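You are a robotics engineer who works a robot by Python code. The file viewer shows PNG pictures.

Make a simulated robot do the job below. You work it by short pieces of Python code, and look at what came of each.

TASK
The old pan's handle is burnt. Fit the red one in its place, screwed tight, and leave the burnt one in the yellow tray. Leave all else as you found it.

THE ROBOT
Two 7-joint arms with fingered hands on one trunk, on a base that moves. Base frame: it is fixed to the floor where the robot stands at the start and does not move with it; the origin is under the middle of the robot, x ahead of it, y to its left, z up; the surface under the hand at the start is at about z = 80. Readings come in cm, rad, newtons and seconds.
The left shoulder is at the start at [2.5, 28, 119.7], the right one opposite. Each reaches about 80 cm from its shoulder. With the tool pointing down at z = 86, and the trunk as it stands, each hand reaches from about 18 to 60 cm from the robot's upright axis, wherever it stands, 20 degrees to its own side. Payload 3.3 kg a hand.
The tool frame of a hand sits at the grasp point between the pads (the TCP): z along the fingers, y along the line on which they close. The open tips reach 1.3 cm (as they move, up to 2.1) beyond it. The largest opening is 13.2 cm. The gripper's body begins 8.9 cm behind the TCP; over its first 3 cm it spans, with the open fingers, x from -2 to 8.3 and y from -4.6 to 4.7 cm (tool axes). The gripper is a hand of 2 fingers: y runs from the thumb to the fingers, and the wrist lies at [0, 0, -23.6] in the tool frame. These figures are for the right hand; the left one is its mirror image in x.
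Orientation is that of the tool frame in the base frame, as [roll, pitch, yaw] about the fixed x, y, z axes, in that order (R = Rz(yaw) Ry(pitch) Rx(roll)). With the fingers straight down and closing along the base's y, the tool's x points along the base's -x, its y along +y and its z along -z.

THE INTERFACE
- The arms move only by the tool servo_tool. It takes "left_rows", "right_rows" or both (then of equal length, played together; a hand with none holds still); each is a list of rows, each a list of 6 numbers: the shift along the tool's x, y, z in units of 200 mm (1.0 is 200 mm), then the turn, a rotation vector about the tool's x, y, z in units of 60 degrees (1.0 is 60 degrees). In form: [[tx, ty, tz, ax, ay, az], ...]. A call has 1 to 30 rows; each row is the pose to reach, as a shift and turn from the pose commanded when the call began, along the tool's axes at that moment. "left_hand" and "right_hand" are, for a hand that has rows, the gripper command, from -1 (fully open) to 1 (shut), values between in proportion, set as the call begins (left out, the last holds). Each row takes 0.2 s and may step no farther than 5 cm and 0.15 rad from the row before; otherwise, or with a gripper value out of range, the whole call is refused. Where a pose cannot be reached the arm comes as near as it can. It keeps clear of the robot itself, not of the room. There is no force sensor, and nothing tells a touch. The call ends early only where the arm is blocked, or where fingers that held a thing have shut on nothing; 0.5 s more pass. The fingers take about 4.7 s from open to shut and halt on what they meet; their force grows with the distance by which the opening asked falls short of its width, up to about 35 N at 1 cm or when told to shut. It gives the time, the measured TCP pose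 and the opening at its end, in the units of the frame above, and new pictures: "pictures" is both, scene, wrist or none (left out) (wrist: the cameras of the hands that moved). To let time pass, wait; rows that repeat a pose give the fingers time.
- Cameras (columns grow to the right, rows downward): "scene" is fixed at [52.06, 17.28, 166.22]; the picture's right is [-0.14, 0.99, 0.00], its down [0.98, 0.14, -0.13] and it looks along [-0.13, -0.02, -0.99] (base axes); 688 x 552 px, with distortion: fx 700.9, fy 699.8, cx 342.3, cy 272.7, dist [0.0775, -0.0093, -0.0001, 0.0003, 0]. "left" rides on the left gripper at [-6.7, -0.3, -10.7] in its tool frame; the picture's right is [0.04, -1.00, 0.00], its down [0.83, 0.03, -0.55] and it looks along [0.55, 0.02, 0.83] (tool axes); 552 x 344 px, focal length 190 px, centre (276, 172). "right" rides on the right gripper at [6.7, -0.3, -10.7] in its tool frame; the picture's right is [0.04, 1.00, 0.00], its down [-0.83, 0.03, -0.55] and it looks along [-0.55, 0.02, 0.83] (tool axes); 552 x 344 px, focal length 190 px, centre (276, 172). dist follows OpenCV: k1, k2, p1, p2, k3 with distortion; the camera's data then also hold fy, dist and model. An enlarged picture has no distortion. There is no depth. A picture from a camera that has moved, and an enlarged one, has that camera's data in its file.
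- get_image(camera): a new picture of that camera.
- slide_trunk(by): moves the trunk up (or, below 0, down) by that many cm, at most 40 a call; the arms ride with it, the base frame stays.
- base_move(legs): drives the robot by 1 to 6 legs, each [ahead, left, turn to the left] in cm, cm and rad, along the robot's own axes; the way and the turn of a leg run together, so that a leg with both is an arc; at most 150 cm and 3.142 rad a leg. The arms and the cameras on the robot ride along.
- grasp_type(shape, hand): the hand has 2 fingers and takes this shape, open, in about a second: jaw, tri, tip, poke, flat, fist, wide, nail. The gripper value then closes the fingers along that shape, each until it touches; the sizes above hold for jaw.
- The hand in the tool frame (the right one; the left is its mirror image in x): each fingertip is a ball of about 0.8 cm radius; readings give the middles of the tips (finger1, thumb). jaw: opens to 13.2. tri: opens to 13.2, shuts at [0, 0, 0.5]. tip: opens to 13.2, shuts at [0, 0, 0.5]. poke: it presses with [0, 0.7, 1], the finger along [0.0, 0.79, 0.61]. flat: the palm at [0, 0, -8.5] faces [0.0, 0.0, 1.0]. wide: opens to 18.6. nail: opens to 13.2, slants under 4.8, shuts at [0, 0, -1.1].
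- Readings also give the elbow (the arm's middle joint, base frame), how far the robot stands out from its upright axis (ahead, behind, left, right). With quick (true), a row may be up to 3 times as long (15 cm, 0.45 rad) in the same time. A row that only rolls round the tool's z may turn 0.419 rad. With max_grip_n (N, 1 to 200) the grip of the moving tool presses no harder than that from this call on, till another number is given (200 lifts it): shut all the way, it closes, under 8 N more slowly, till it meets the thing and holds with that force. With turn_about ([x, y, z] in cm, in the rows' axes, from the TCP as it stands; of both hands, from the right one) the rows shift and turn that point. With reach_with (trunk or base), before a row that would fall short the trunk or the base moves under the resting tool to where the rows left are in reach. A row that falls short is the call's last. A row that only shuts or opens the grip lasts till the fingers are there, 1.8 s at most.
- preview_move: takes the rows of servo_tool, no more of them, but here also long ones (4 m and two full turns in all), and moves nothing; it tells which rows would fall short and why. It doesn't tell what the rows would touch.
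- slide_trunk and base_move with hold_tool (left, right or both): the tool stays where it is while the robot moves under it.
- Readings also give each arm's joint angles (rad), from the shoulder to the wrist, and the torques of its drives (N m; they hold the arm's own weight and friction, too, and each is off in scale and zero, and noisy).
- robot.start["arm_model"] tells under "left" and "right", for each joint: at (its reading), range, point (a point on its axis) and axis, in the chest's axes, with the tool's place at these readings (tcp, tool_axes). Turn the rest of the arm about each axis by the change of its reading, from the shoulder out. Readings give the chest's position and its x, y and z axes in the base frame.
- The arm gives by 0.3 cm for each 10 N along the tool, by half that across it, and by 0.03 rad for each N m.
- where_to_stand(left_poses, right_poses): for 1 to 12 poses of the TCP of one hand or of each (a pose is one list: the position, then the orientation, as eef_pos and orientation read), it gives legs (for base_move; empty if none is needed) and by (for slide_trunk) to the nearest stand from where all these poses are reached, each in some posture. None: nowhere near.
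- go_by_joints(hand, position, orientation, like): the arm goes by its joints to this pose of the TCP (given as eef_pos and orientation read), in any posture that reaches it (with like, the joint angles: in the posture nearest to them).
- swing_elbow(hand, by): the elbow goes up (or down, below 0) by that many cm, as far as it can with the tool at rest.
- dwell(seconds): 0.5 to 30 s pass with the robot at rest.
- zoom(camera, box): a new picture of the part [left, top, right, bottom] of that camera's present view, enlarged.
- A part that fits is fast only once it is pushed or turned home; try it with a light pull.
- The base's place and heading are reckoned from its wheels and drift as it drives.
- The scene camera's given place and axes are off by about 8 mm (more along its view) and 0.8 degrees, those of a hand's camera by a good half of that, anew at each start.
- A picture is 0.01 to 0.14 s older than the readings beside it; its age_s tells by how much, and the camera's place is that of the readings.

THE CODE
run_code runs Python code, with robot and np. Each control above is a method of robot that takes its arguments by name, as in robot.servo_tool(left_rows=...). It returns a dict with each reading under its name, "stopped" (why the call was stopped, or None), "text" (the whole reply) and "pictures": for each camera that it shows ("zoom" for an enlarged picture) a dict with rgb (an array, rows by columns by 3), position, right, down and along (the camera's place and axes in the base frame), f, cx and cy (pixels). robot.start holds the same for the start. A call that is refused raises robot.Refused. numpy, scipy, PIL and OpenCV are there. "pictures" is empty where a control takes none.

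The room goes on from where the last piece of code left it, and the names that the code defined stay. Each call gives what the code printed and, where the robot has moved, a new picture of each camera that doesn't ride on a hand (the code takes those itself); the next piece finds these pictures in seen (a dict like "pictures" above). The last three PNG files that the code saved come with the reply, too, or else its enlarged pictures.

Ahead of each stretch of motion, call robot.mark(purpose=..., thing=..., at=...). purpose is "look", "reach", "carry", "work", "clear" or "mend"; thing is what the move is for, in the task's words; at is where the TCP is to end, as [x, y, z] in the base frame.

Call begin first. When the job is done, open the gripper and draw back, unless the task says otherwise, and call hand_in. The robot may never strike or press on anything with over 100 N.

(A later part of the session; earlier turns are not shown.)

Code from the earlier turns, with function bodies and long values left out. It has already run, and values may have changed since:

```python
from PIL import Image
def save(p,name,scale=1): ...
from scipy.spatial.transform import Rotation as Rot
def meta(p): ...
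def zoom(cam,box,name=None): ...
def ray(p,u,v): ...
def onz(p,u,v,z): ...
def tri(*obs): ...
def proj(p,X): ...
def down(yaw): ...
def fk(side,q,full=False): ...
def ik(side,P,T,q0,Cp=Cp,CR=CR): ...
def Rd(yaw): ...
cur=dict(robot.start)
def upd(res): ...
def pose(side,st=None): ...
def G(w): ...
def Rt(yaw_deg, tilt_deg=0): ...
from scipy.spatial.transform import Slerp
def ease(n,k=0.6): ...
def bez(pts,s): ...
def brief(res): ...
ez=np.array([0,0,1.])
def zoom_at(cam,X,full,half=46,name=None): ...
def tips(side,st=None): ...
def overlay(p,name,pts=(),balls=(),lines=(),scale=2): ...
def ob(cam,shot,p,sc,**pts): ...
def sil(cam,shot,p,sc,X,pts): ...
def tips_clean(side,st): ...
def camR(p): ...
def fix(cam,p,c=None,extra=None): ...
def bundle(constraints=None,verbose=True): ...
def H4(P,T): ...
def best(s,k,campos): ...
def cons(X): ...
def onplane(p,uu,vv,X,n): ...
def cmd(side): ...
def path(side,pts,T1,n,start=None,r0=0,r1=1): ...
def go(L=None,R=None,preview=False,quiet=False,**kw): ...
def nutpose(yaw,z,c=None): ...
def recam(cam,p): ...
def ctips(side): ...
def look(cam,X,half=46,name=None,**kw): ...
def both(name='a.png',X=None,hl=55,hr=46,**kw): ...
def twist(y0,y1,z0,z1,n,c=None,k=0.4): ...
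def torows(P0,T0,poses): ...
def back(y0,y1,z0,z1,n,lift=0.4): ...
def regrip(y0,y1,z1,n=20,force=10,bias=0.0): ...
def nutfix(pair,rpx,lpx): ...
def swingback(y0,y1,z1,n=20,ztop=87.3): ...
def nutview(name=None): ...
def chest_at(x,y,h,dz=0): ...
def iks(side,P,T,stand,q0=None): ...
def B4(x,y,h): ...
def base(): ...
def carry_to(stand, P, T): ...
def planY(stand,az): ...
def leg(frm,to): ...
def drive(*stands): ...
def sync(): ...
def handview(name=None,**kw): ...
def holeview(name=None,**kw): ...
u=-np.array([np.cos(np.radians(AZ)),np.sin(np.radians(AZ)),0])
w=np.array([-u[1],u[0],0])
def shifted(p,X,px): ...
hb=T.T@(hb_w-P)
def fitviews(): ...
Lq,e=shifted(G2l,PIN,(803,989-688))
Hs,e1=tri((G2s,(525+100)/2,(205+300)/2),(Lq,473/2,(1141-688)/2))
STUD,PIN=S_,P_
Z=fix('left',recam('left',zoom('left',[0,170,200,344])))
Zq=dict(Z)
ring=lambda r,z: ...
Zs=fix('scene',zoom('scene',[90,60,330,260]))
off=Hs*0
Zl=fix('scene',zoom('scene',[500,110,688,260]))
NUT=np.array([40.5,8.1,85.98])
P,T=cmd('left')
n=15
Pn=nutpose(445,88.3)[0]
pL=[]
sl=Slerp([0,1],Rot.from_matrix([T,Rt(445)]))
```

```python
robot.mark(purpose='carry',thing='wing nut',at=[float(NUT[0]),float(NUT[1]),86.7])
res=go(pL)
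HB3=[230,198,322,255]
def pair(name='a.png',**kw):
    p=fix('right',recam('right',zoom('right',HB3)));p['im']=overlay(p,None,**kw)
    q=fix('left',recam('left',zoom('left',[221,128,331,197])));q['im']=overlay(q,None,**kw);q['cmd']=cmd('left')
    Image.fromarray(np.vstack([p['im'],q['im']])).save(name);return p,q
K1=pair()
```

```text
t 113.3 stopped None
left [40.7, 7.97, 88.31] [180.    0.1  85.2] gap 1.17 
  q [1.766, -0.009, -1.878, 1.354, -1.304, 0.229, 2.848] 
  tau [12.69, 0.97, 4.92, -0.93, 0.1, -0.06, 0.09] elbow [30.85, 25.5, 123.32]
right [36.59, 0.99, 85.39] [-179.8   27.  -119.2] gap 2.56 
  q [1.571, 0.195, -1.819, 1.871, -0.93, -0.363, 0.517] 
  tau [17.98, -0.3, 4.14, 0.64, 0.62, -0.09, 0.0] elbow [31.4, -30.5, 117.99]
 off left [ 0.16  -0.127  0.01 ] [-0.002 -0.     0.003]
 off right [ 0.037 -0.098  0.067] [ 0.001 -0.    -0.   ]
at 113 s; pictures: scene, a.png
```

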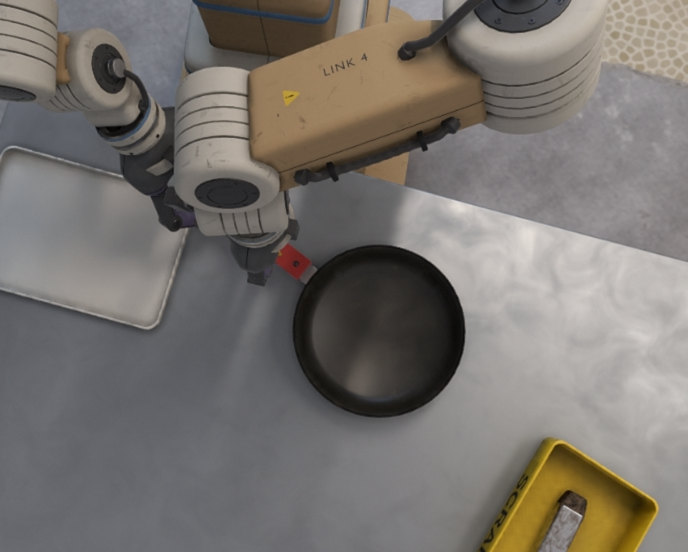

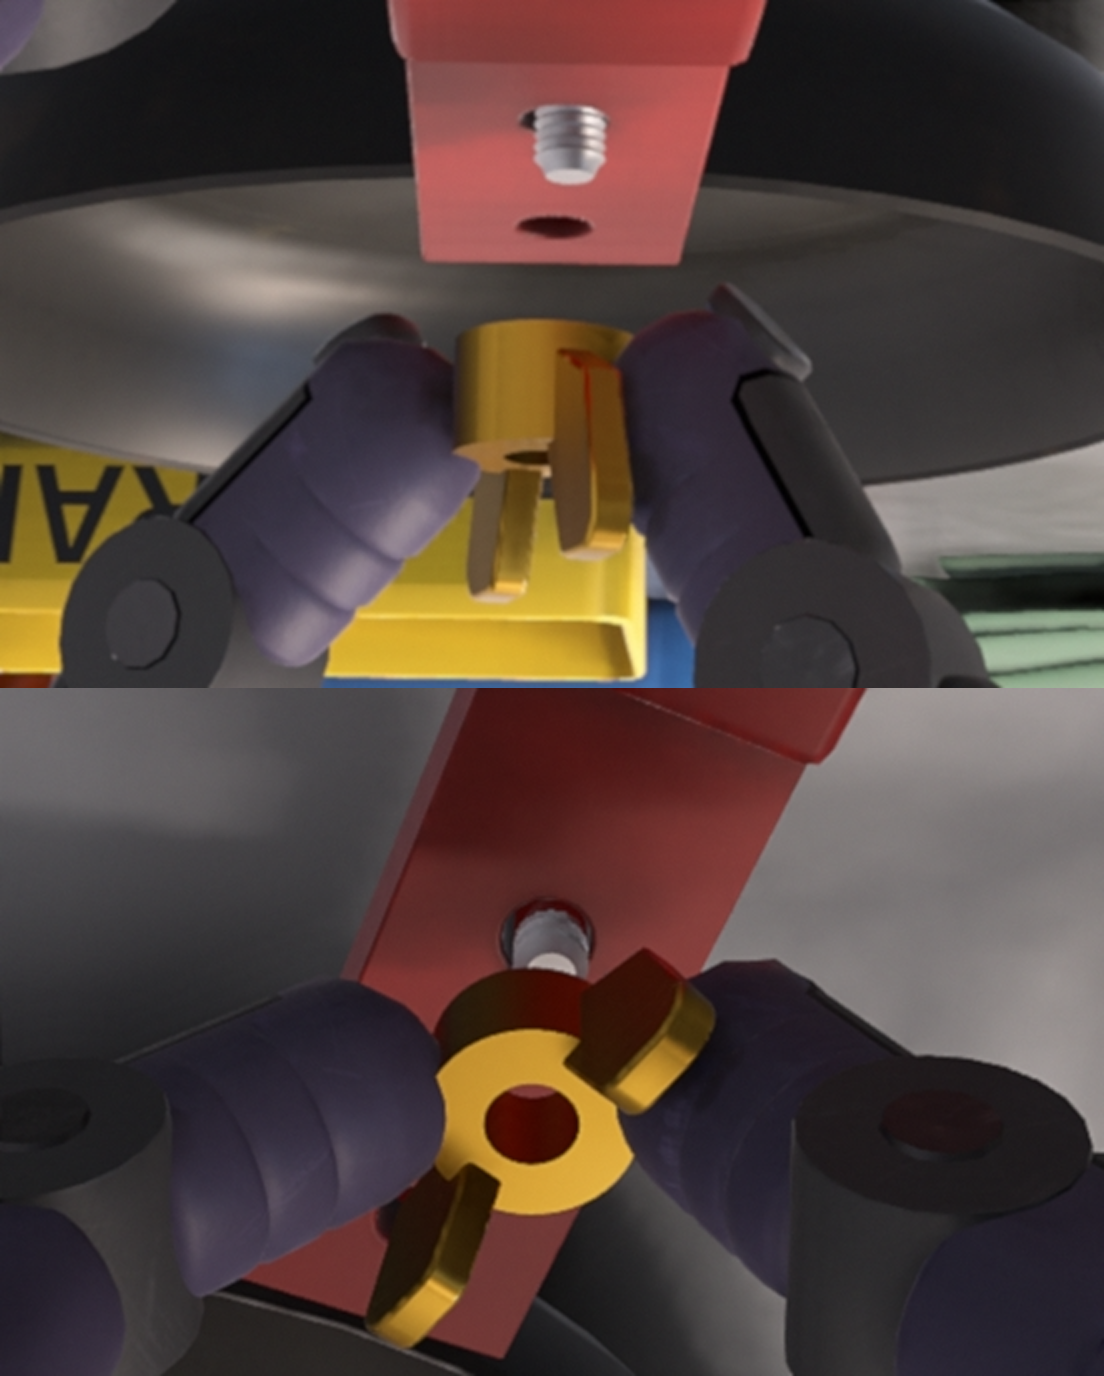

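```python
def t2(K,a,b): return tri((K[0],a[0]/2,a[1]/2),(K[1],b[0]/2,(b[1]-688)/2))
St,e1=t2(K1,(569,177),(551,968));Nt,e2=t2(K1,(544,457),(532,1124));Hh,e3=t2(K1,(564,119),(547,937))
print(St,e1,Nt,e2,'hole',Hh,e3,'\noffset',Nt-St,'in hand',cmd('left')[1].T@(Nt-cmd('left')[0]))
circ=lambda C,r:[C+r*np.array([np.cos(t),np.sin(t),0]) for t in np.linspace(0,2*np.pi,40)]
def nutmodel(N): return [circ(N,0.775),circ(N,0.335),circ(N-0.92*ez,0.775),circ(N-0.92*ez,0.335)]
ims=[]
for p,px in zip(K1,[(544,457),(532,1124-688)]):
    q,_=shifted(p,Nt,px);ims.append(overlay(q,None,lines=nutmodel(Nt)+[circ(St,0.2)]))
Image.fromarray(np.vstack(ims)).save('a.png')
```

```text
[40.433  8.227 85.765] [0.05, 0.05] [40.571  8.184 88.051] [0.08, 0.08] hole [40.472  8.207 85.259] [0.05, 0.05] 
offset [ 0.138 -0.043  2.286] in hand [0.09  0.023 0.249]
at 113 s; pictures: a.png
```

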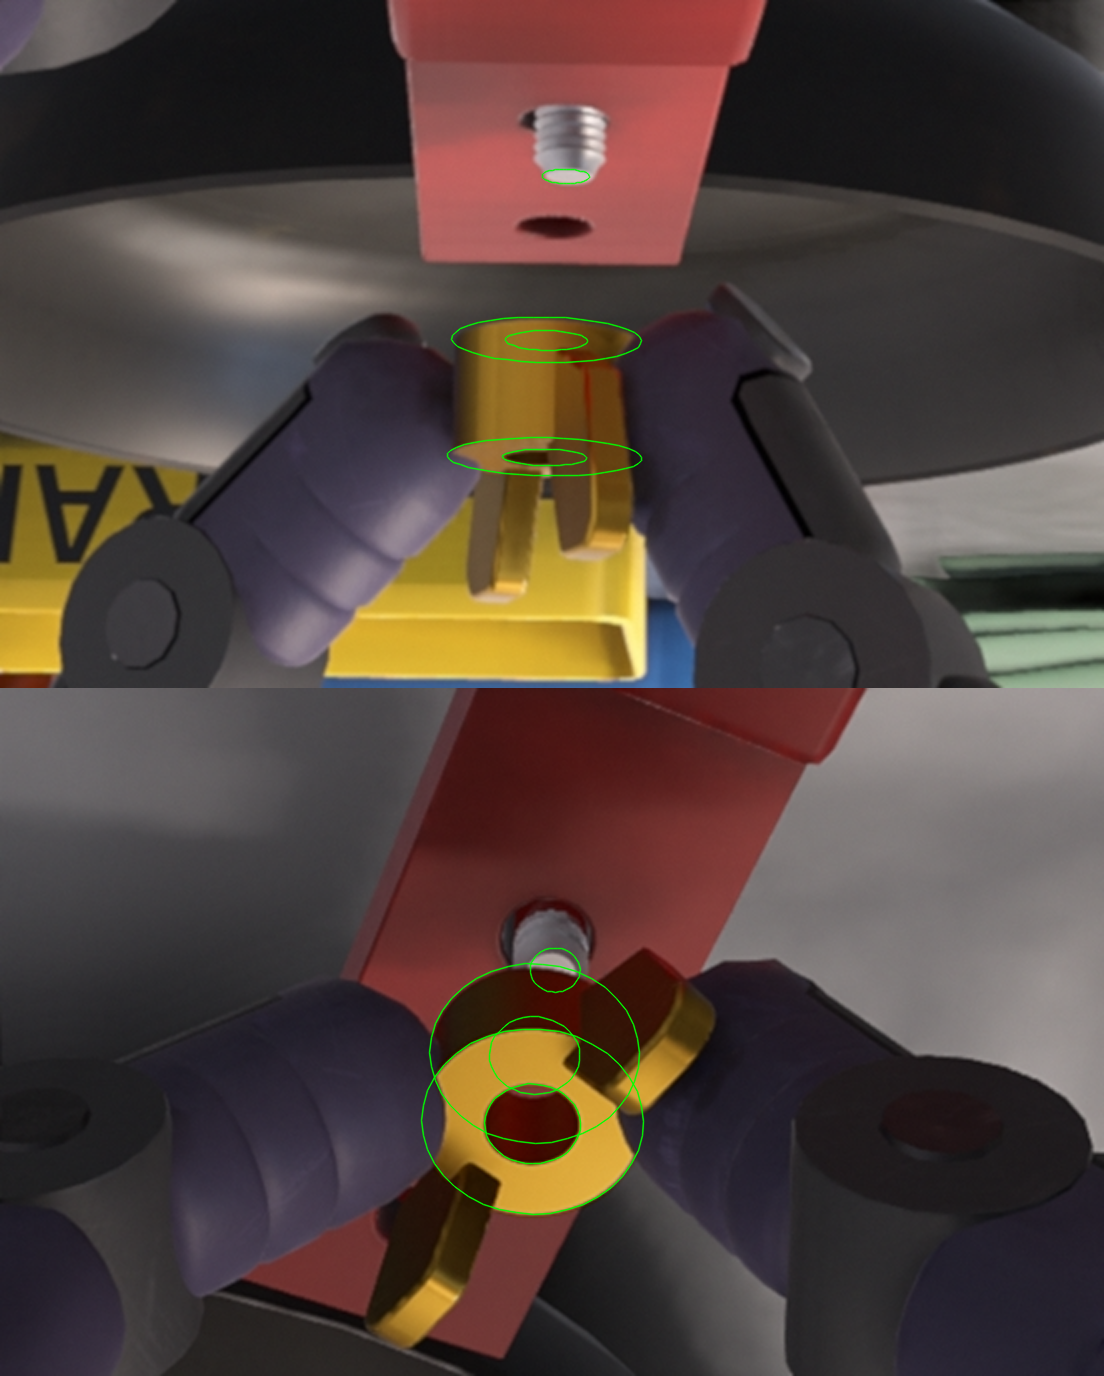

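```python
P,T=cmd('left')
res=go([(P+np.array([-0.14,0.03,0])*s-[0,0,z],T) for s,z in [(0.6,0.35),(1,0.85),(1,1.2)]])
K2=pair()
```

```text
t 115.0 stopped None
left [40.41, 8.12, 87.1] [-180.     0.1   85.1] gap 1.15 
  q [1.74, 0.0, -1.885, 1.367, -1.288, 0.199, 2.85] 
  tau [12.65, 0.65, 4.76, -0.68, 0.13, -0.04, 0.02] elbow [30.98, 25.78, 122.76]
right [36.59, 0.99, 85.39] [-179.8   27.  -119.2] gap 2.56 
  q [1.571, 0.195, -1.819, 1.871, -0.93, -0.363, 0.517] 
  tau [18.02, -0.73, 4.11, 0.71, 0.59, -0.13, 0.07] elbow [31.31, -30.61, 117.9]
 off left [ 0.01  -0.007  0.   ] [-0.002  0.001  0.001]
 off right [ 0.037 -0.098  0.067] [ 0.001 -0.    -0.   ]
at 115 s; pictures: scene, a.png
```

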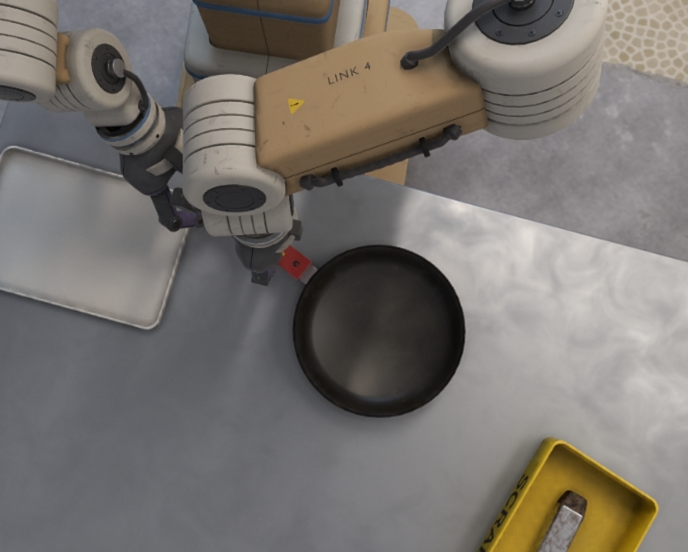

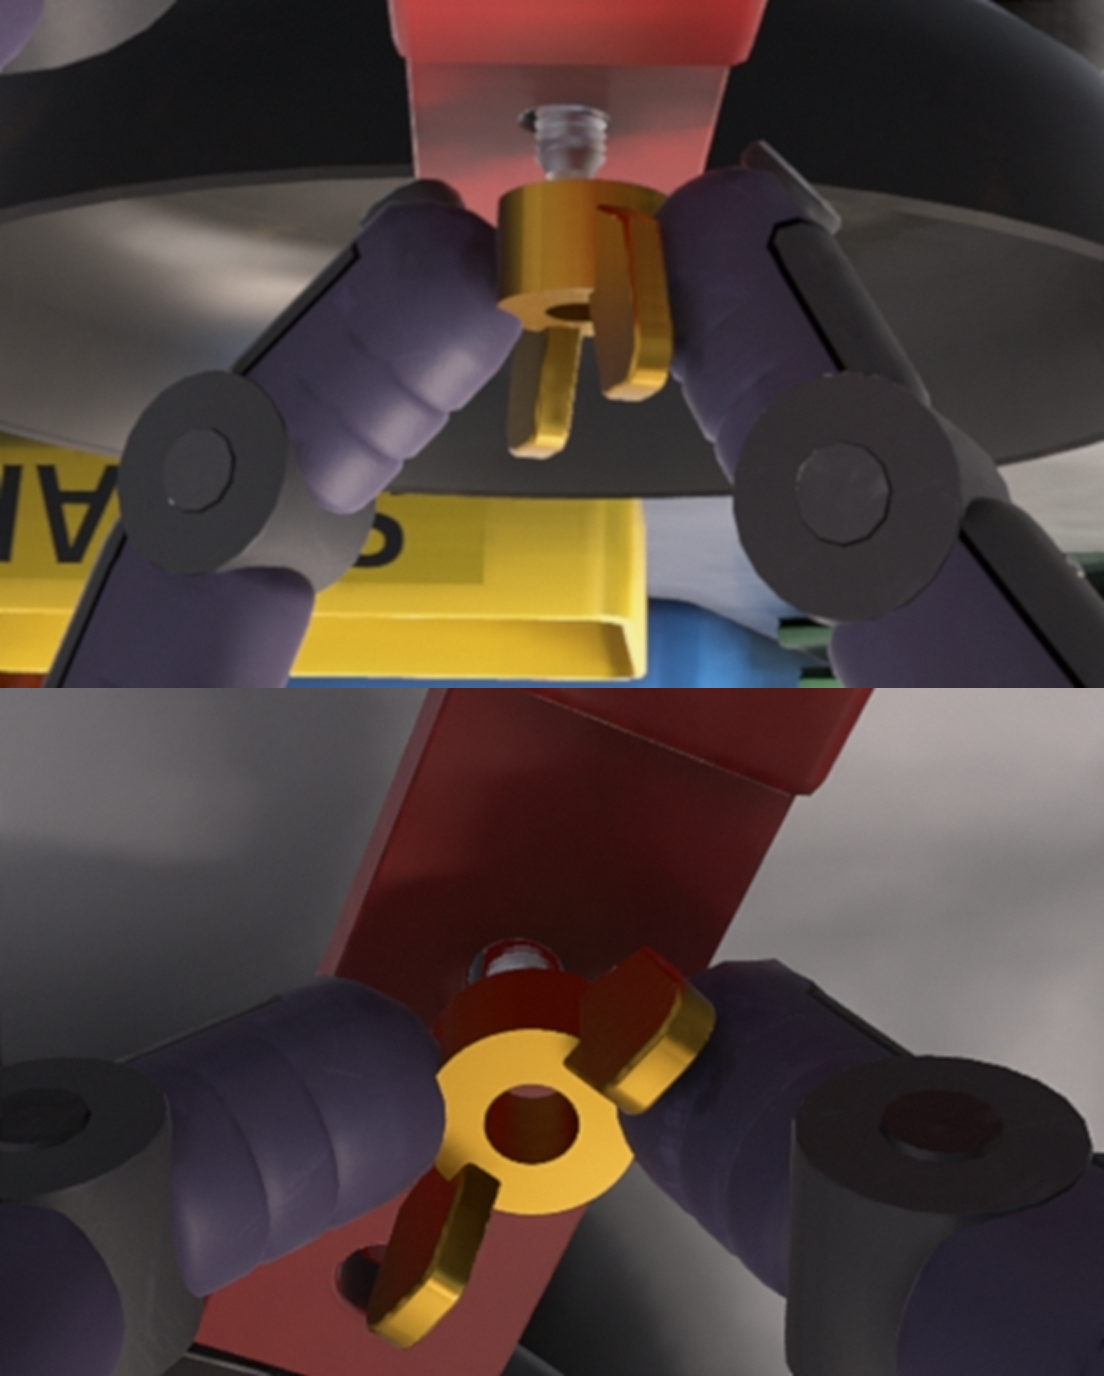

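```python
Nt2,e2=t2(K2,(586,312),(532,1124));Hh2,e3=t2(K2,(564,119),(516,979))
St2=Hh2+(St-Hh)
print(Nt2,e2,Hh2,e3,'offset',Nt2-St2,(Nt2-St2)@u,(Nt2-St2)@w)
a=onz(K1[1],547/2,(937-688)/2,85.2);b=onz(K2[1],516/2,(979-688)/2,85.2);print('hand moved extra',a-b)
print(cur['left_fingertips'])
```

```text
[40.349  8.257 86.883] [0.02, 0.02] [40.444  7.968 85.314] [0.04, 0.04] offset [-0.056  0.269  1.063] -0.20466969147560954 -0.18272535145405155
hand moved extra [-0.051  0.263  0.   ]
[[-0.03, 1.39, 0.5], [0.12, -1.39, 0.55]]
at 115 s; pictures: none, as the robot has not moved
```

```python
P,T=cmd('left')
res=go([(P+np.array([0.05,-0.24,-0.05])*s,T) for s in (0.5,1)])
K3=pair()
```

```text
t 115.6 stopped None
left [40.59, 8.02, 87.17] [-180.     0.1   85.1] gap 1.15 
  q [1.738, -0.009, -1.887, 1.354, -1.288, 0.202, 2.848] 
  tau [12.66, 0.05, 4.43, -1.04, 0.08, 0.02, 0.02] elbow [30.98, 25.82, 122.23]
right [36.59, 0.99, 85.39] [-179.8   27.  -119.2] gap 2.56 
  q [1.571, 0.195, -1.819, 1.871, -0.93, -0.363, 0.517] 
  tau [17.99, -1.08, 3.77, 0.73, 0.61, -0.13, 0.02] elbow [31.31, -30.61, 117.9]
 off left [0.14  0.133 0.12 ] [-0.002  0.001  0.001]
 off right [ 0.037 -0.098  0.067] [ 0.001 -0.    -0.   ]
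at 116 s; pictures: scene, a.png
```

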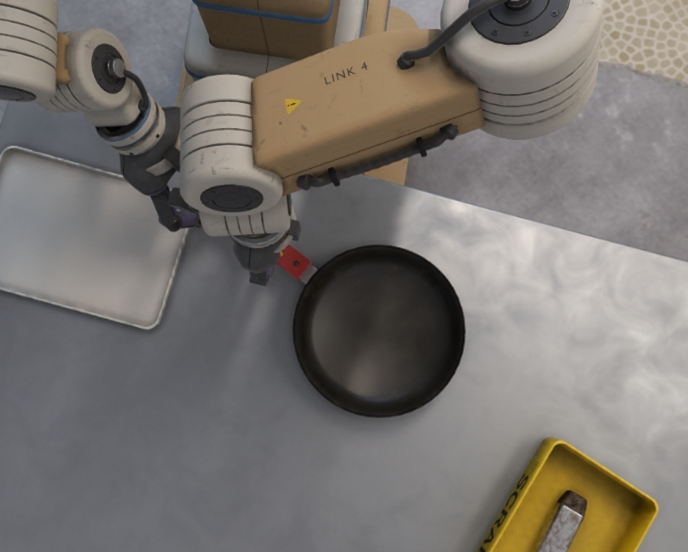

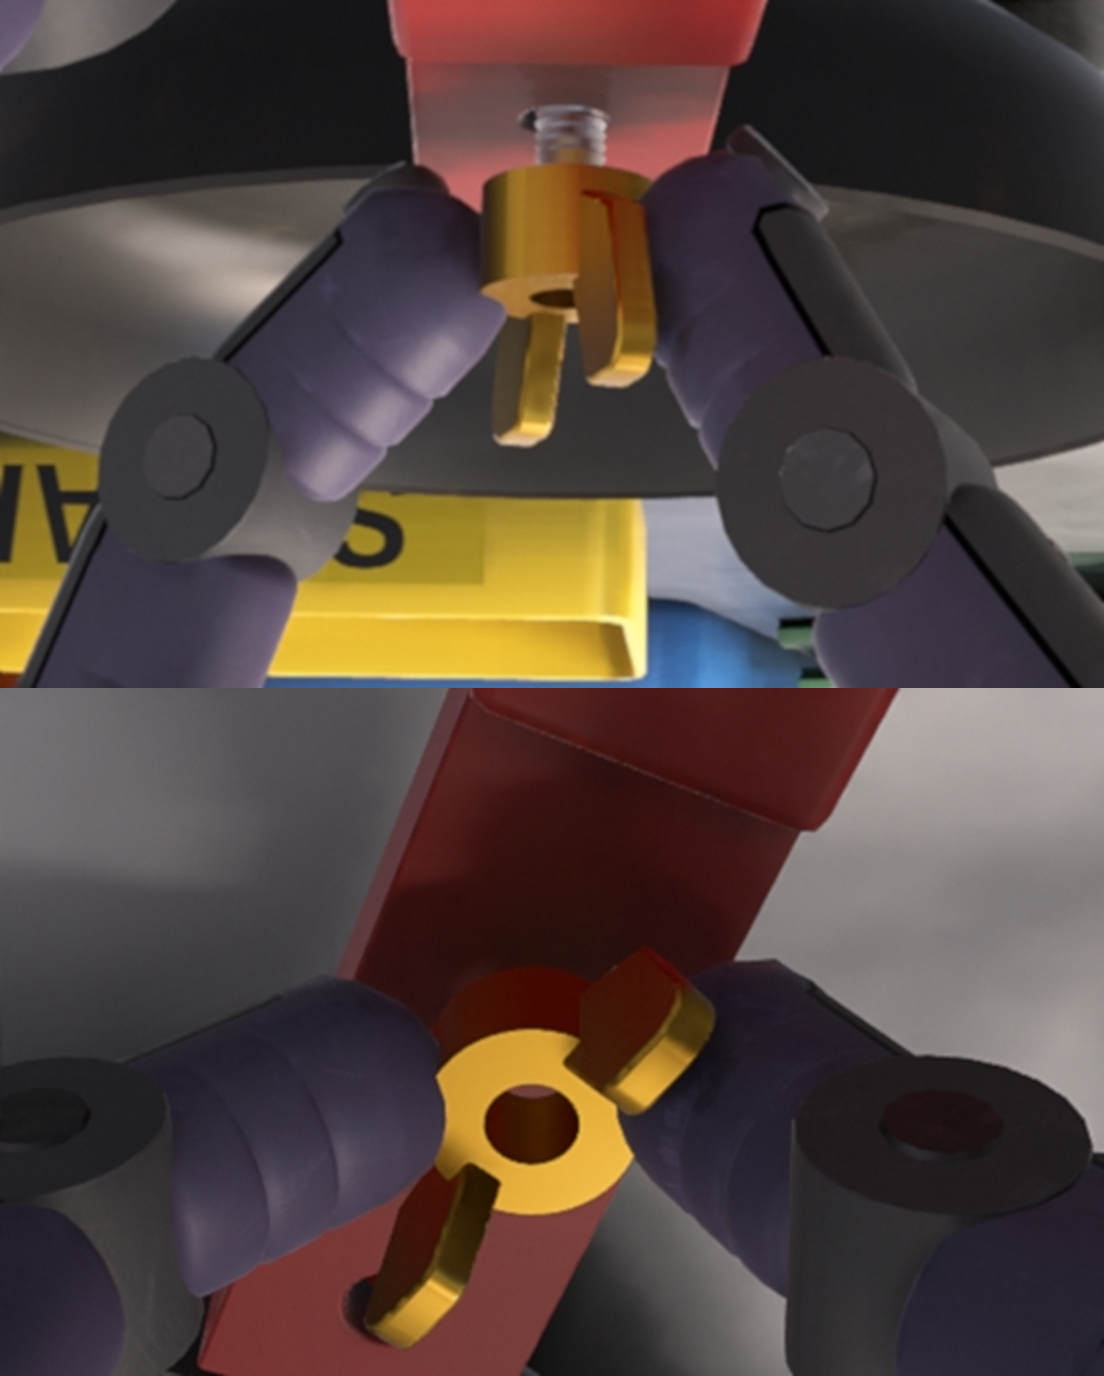

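```python
robot.mark(purpose='work',thing='wing nut',at=[float(NUT[0]),float(NUT[1]),86.7])
P,T=cmd('left')
res=go([(P-[0,0,z],T) for z in (0.15,0.28,0.33)])
K4=pair('a.png')
```

```text
t 116.6 stopped None
left [40.45, 7.85, 86.74] [179.9   0.1  85.1] gap 1.16 
  q [1.73, -0.012, -1.89, 1.351, -1.283, 0.194, 2.848] 
  tau [12.31, 0.95, 4.39, -0.52, -0.44, 0.1, 0.06] elbow [31.09, 25.65, 122.32]
right [36.59, 0.98, 85.39] [-179.8   27.  -119.2] gap 2.56 
  q [1.571, 0.194, -1.819, 1.871, -0.93, -0.363, 0.517] 
  tau [17.88, -0.83, 3.79, 0.71, 0.51, -0.2, 0.01] elbow [31.07, -30.53, 118.18]
 off left [ 0.    -0.037  0.02 ] [-0.002 -0.001  0.001]
 off right [ 0.037 -0.108  0.067] [ 0.001 -0.    -0.   ]
at 117 s; pictures: scene, a.png
```

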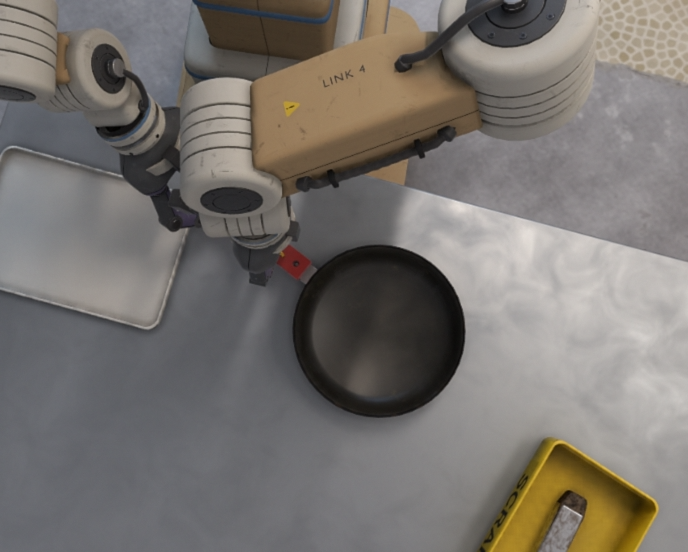

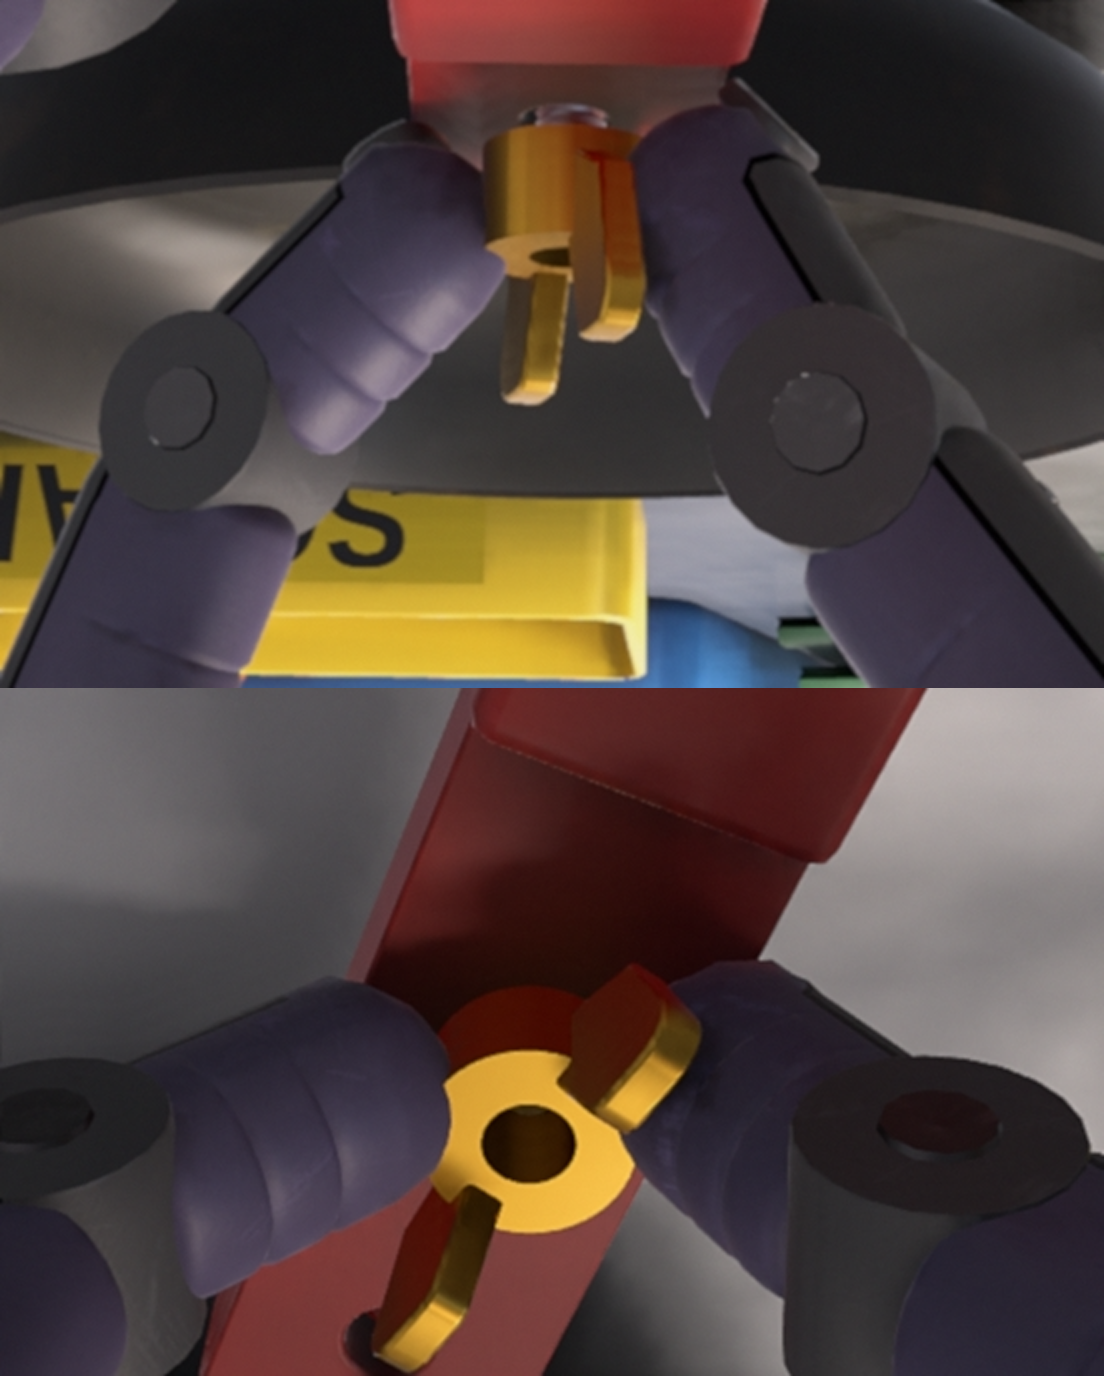

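```python
Nt4,e=t2(K4,(570,257),(529,1143));P,T=cmd('left')
Y=onz(K4[1],529/2,(1143-688)/2,Nt4[2]);print(Nt4,e,'in hand',T.T@(Y-P),P)
def twist2(y0,y1,z0,z1,n,c0,c1,inh,k=0.5,blend=0.25):
    out=[]
    for s in ease(n,k):
        T=Rt(y0+(y1-y0)*s);b=min(1,s/blend);c=np.array(c0)*(1-b)+np.array(c1)*b
        out.append((np.array([c[0],c[1],z0+(z1-z0)*s])-T@np.array([inh[0],inh[1],0]),T))
    return out
inh=(0.15,0.02);c0=(P+T@np.array([*inh,0]))[:2];c1=c0+[0.05,0.1];print(c0,c1)
res=go(twist2(445,240,P[2],P[2]-0.07,13,c0,c1,inh))
K5=pair('a.png')
```

```text
[40.46   8.209 86.433] [0.0, 0.0] in hand [ 0.321 -0.015  0.287] [40.45   7.887 86.72 ]
[40.483  8.034] [40.533  8.134]
t 119.5 stopped None
left [40.58, 8.23, 86.57] [ 179.9    0.3 -119.9] gap 1.05 
  q [1.93, -0.094, -2.25, 1.45, -0.902, 0.405, -0.529] 
  tau [12.37, 0.48, 3.98, -1.45, 0.62, 0.24, 0.02] elbow [29.76, 23.52, 127.2]
right [36.57, 0.97, 85.37] [-179.7   27.  -119.2] gap 2.53 
  q [1.569, 0.194, -1.819, 1.871, -0.929, -0.365, 0.517] 
  tau [18.38, -0.41, 4.49, 0.79, 0.94, -0.26, -0.03] elbow [31.07, -30.53, 118.18]
 off left [-0.045 -0.024 -0.08 ] [ 0.006 -0.001  0.002]
 off right [ 0.017 -0.118  0.047] [ 0.001 -0.001 -0.001]
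at 119 s; pictures: scene, a.png
```

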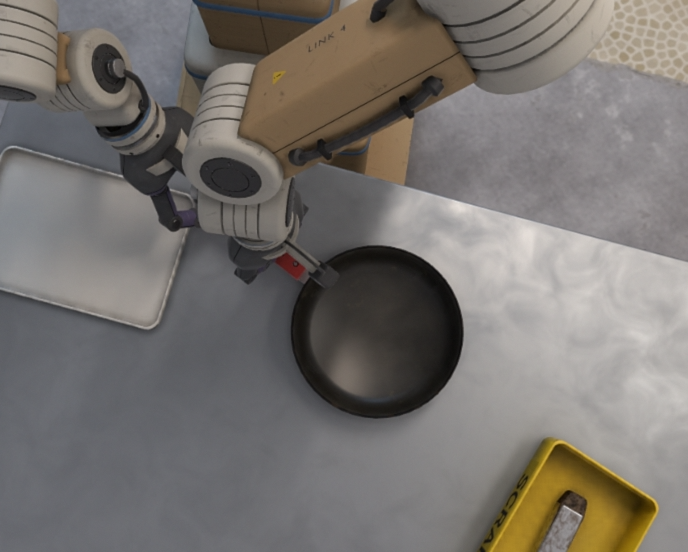

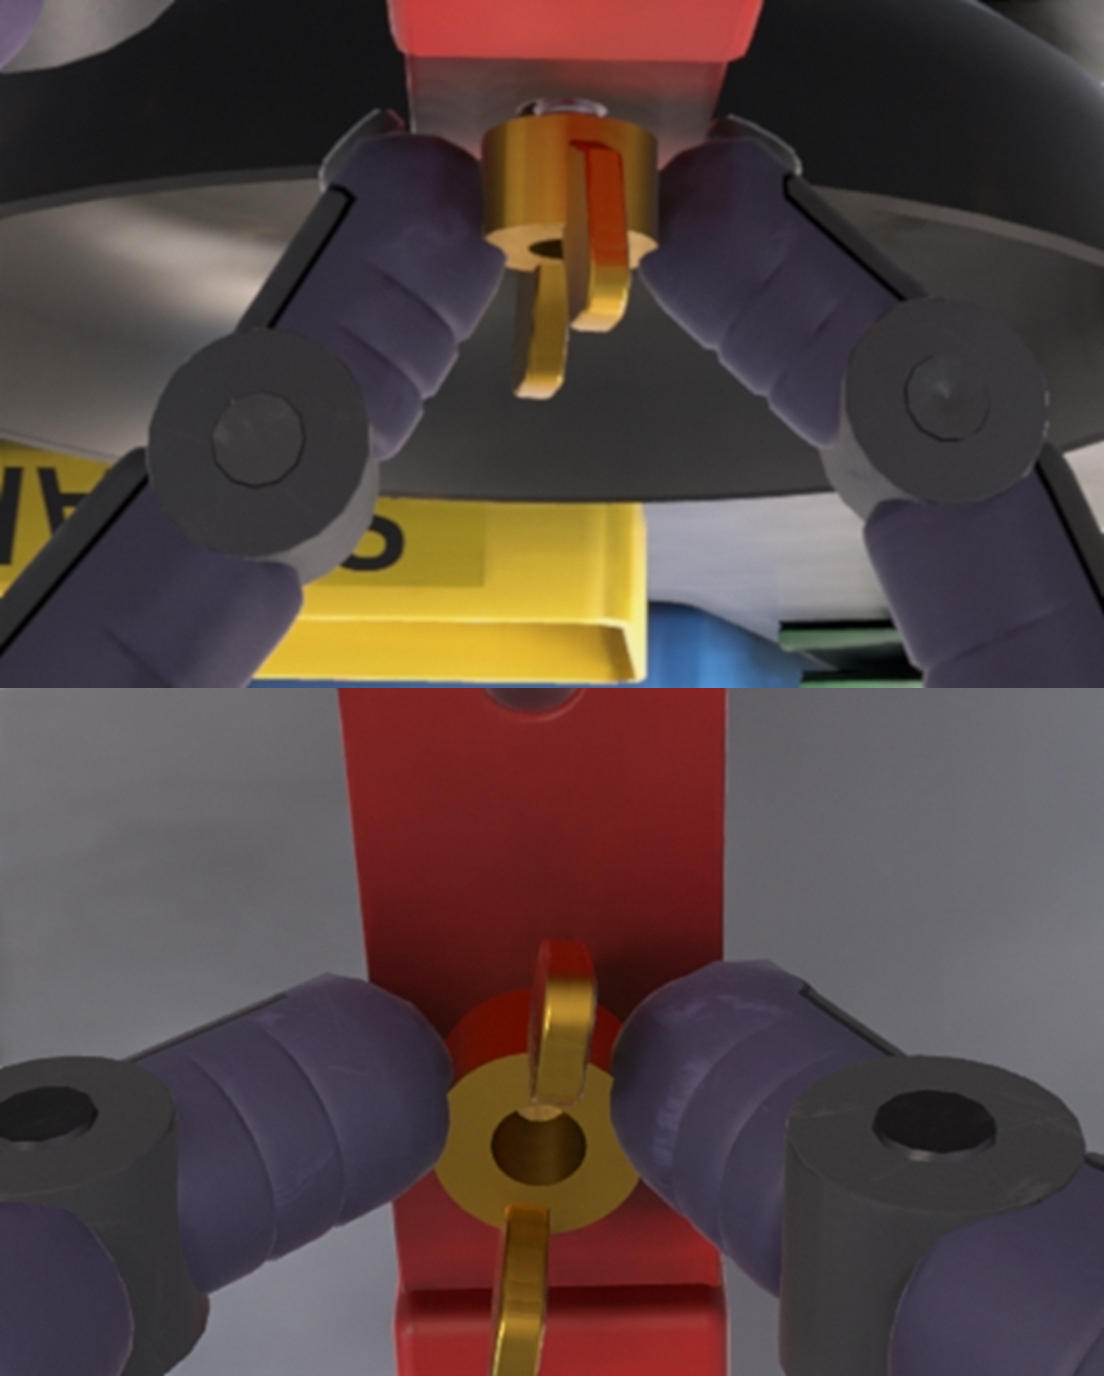

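```python
NUT=np.array([40.5,8.1,85.98]);DOWN=178
P,T=cmd('left');inh=(0.22,-0.03);c0=(P+T@np.array([*inh,0]))[:2]
res=go(twist2(240,96,P[2],P[2]-0.02,10,c0,NUT[:2],inh))
K6=pair('a.png')
```

```text
t 121.8 stopped None
left [40.48, 7.85, 86.47] [-180.     0.1   95.7] gap 1.0 
  q [2.0, -0.159, -2.389, 1.478, -0.712, 0.466, -2.939] 
  tau [12.31, 1.86, 1.29, -2.11, -0.72, 0.22, 0.02] elbow [28.96, 22.0, 128.85]
right [36.58, 1.02, 85.39] [-179.8   27.2 -119.1] gap 2.56 
  q [1.566, 0.194, -1.82, 1.866, -0.925, -0.363, 0.51] 
  tau [18.24, 0.03, 3.61, 0.06, 0.12, -0.26, 0.09] elbow [31.48, -30.43, 118.03]
 off left [-0.073 -0.034 -0.16 ] [-0.001  0.    -0.005]
 off right [ 0.027 -0.068  0.067] [ 0.004 -0.002  0.002]
at 122 s; pictures: scene, a.png
```

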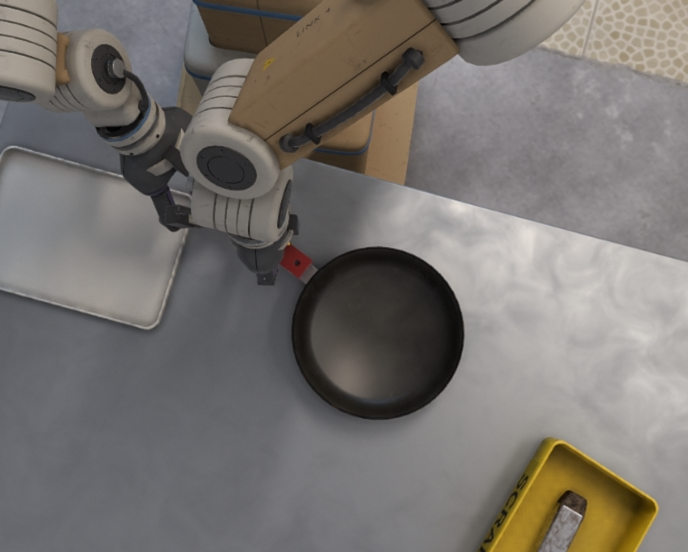

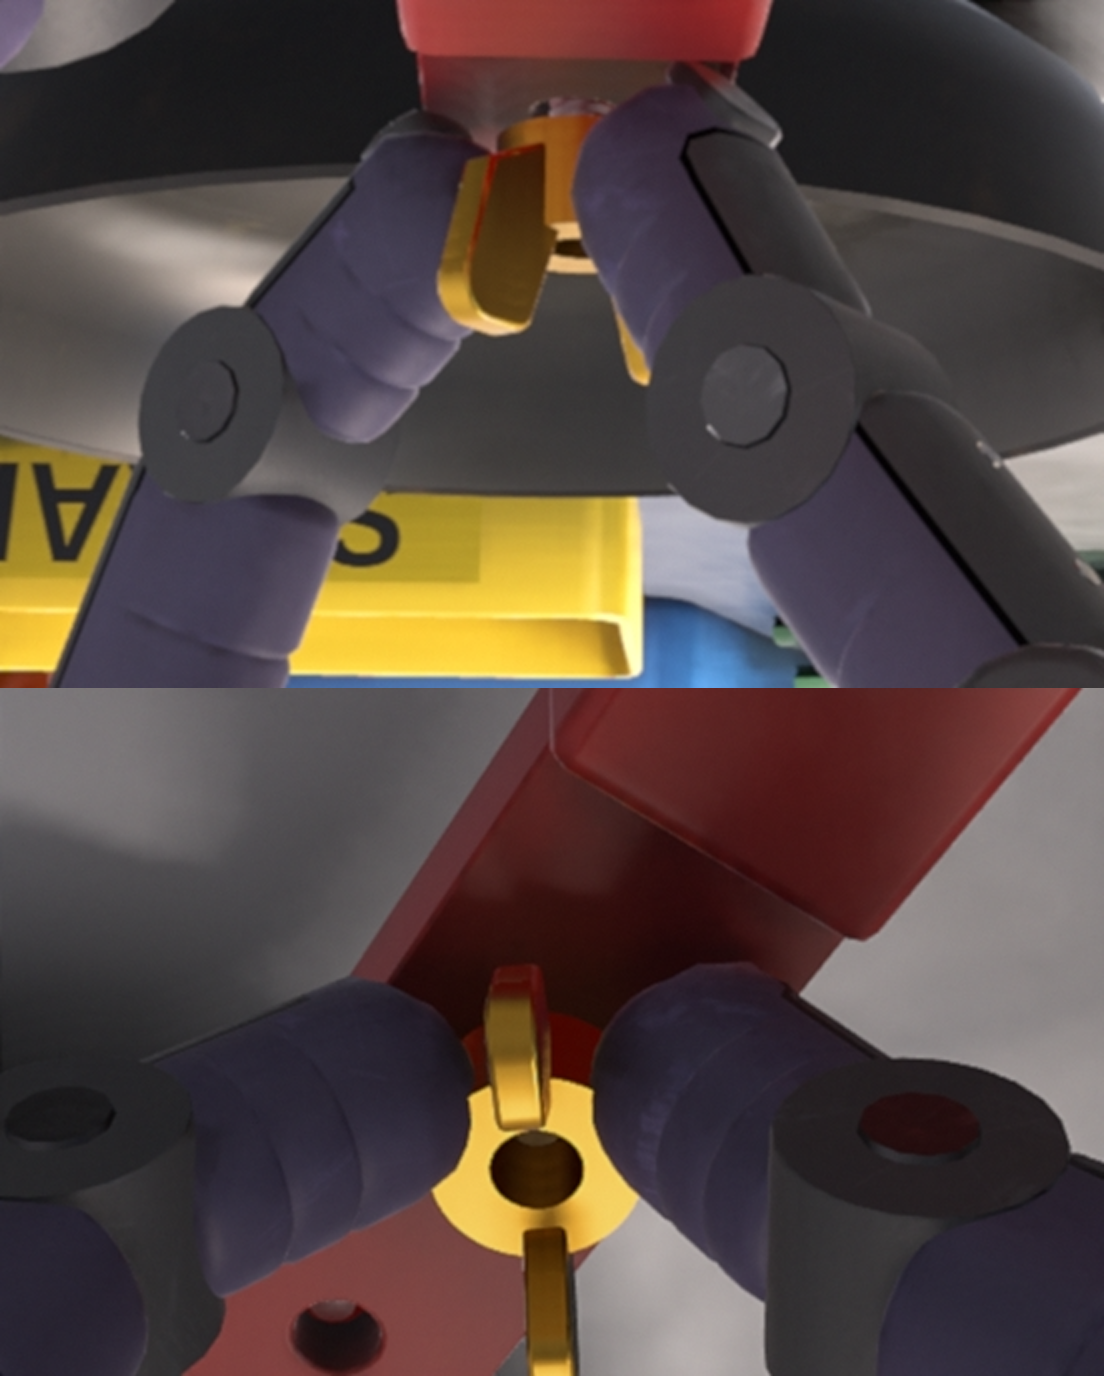

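```python
DOWN+=132
P,T=cmd('left')
res=go([nutpose(96,86.75)],left_hand=G(2.1),quiet=True);print(cur['left_finger_gap'])
assert cur['left_finger_gap']>1.7
def hop(y0,y1,z0,z1,ztop,n=18):
    rows=[nutpose(y0+3,z0+0.3*(ztop-z0)),nutpose(y0+12,z0+0.75*(ztop-z0))]
    rows+=twist(y0+12,y1,ztop,ztop,n,k=0.35)
    rows+=[nutpose(y1,ztop+(z1-ztop)*s) for s in (0.35,0.8,1)]
    return rows
rows=hop(96,440,86.75,87.35,89.2)
res=go(rows[:2],quick=True,quiet=True)
res=go(rows[2:],quick=True,left_hand=G(1.4))
K7=pair('a.png',balls=ctips('left'))
```

```text
1.71
t 127.8 stopped None
left [40.65, 8.11, 87.33] [-179.8   -0.2   80. ] gap 1.58 
  q [1.759, -0.016, -1.916, 1.353, -1.267, 0.23, 2.766] 
  tau [13.0, 1.05, 4.48, -0.84, 0.1, -0.09, 0.07] elbow [30.66, 25.38, 123.23]
right [36.59, 0.99, 85.39] [-179.7   27.  -119.3] gap 2.54 
  q [1.567, 0.194, -1.819, 1.869, -0.929, -0.365, 0.515] 
  tau [18.42, -0.58, 3.97, 0.71, 0.6, -0.1, 0.02] elbow [31.43, -30.56, 118.18]
 off left [ 0.111  0.017 -0.02 ] [ 0.005  0.003 -0.   ]
 off right [ 0.037 -0.098  0.067] [ 0.001 -0.001 -0.003]
at 128 s; pictures: scene, a.png
```

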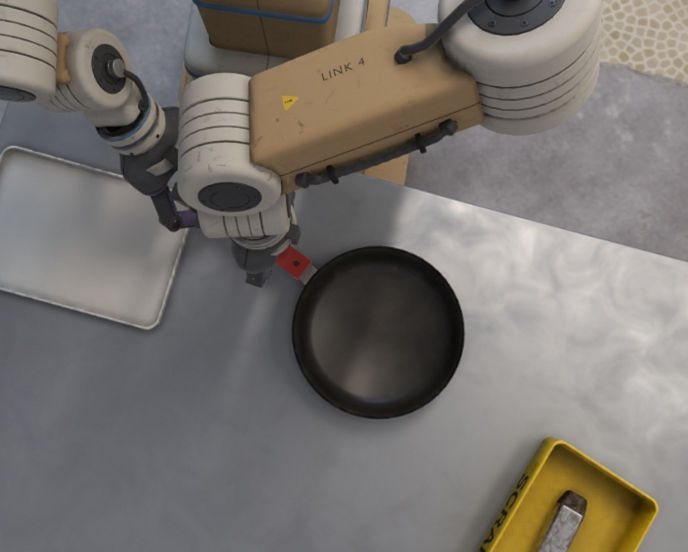

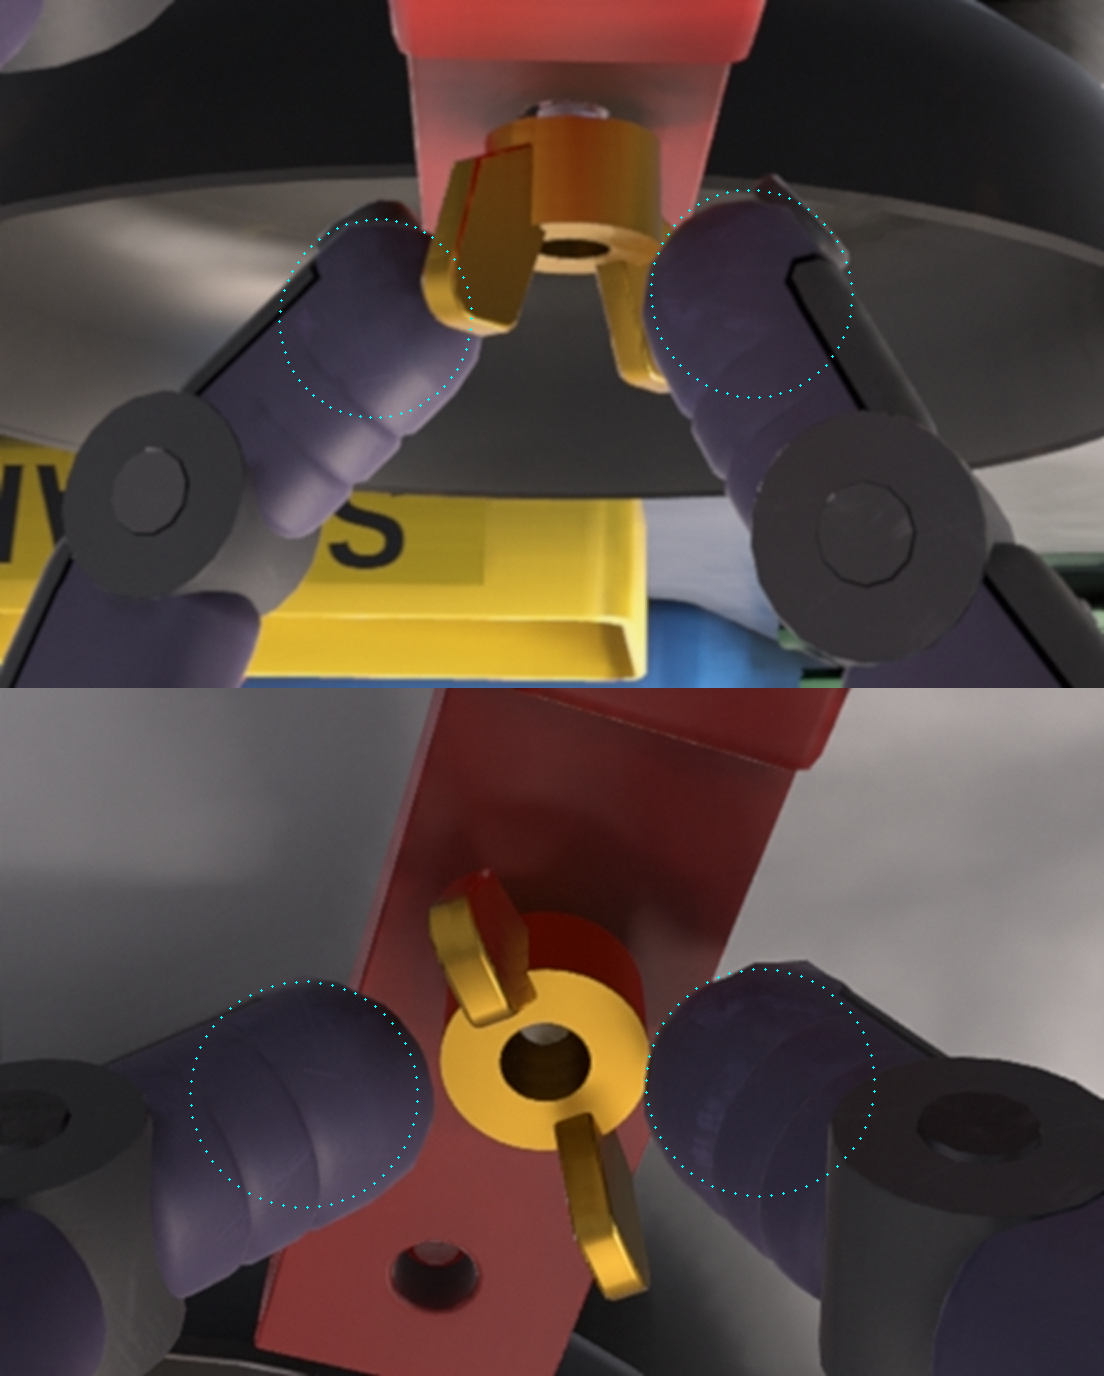

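```python
def inhand(K,a,b):
    N,e=t2(K,a,b);Y=onz(K[1],b[0]/2,(b[1]-688)/2,N[2]);P,T=K[1]['cmd'];print(N,e,'left ray',Y,'in hand',T.T@(Y-P));return Y
Y=inhand(K7,(573,248),(545,1061))
NUT[:2]=[40.47,8.08]
res=go(twist(440,92,87.33,87.25,20,k=0.5),left_hand=G(1.08))
K8=pair('a.png',balls=ctips('left'))
```

```text
[40.421  8.186 86.369] [0.0, 0.0] left ray [40.423  8.184 86.369] in hand [ 0.069 -0.13   0.981]
t 132.3 stopped None
left [40.56, 8.06, 87.21] [179.9  -0.3  92.1] gap 1.16 
  q [2.025, -0.157, -2.396, 1.492, -0.703, 0.48, -2.997] 
  tau [11.71, 2.48, 2.84, -2.04, 0.14, -0.06, 0.03] elbow [28.79, 22.02, 129.23]
right [36.58, 0.98, 85.38] [-179.8   27.1 -119. ] gap 2.54 
  q [1.566, 0.194, -1.819, 1.868, -0.927, -0.365, 0.511] 
  tau [18.92, -0.08, 4.08, 0.66, 0.6, -0.28, 0.12] elbow [31.43, -30.56, 118.18]
 off left [ 0.05  -0.021 -0.04 ] [ 0.005 -0.001  0.002]
 off right [ 0.027 -0.108  0.057] [ 0.002 -0.001  0.003]
at 132 s; pictures: scene, a.png
```

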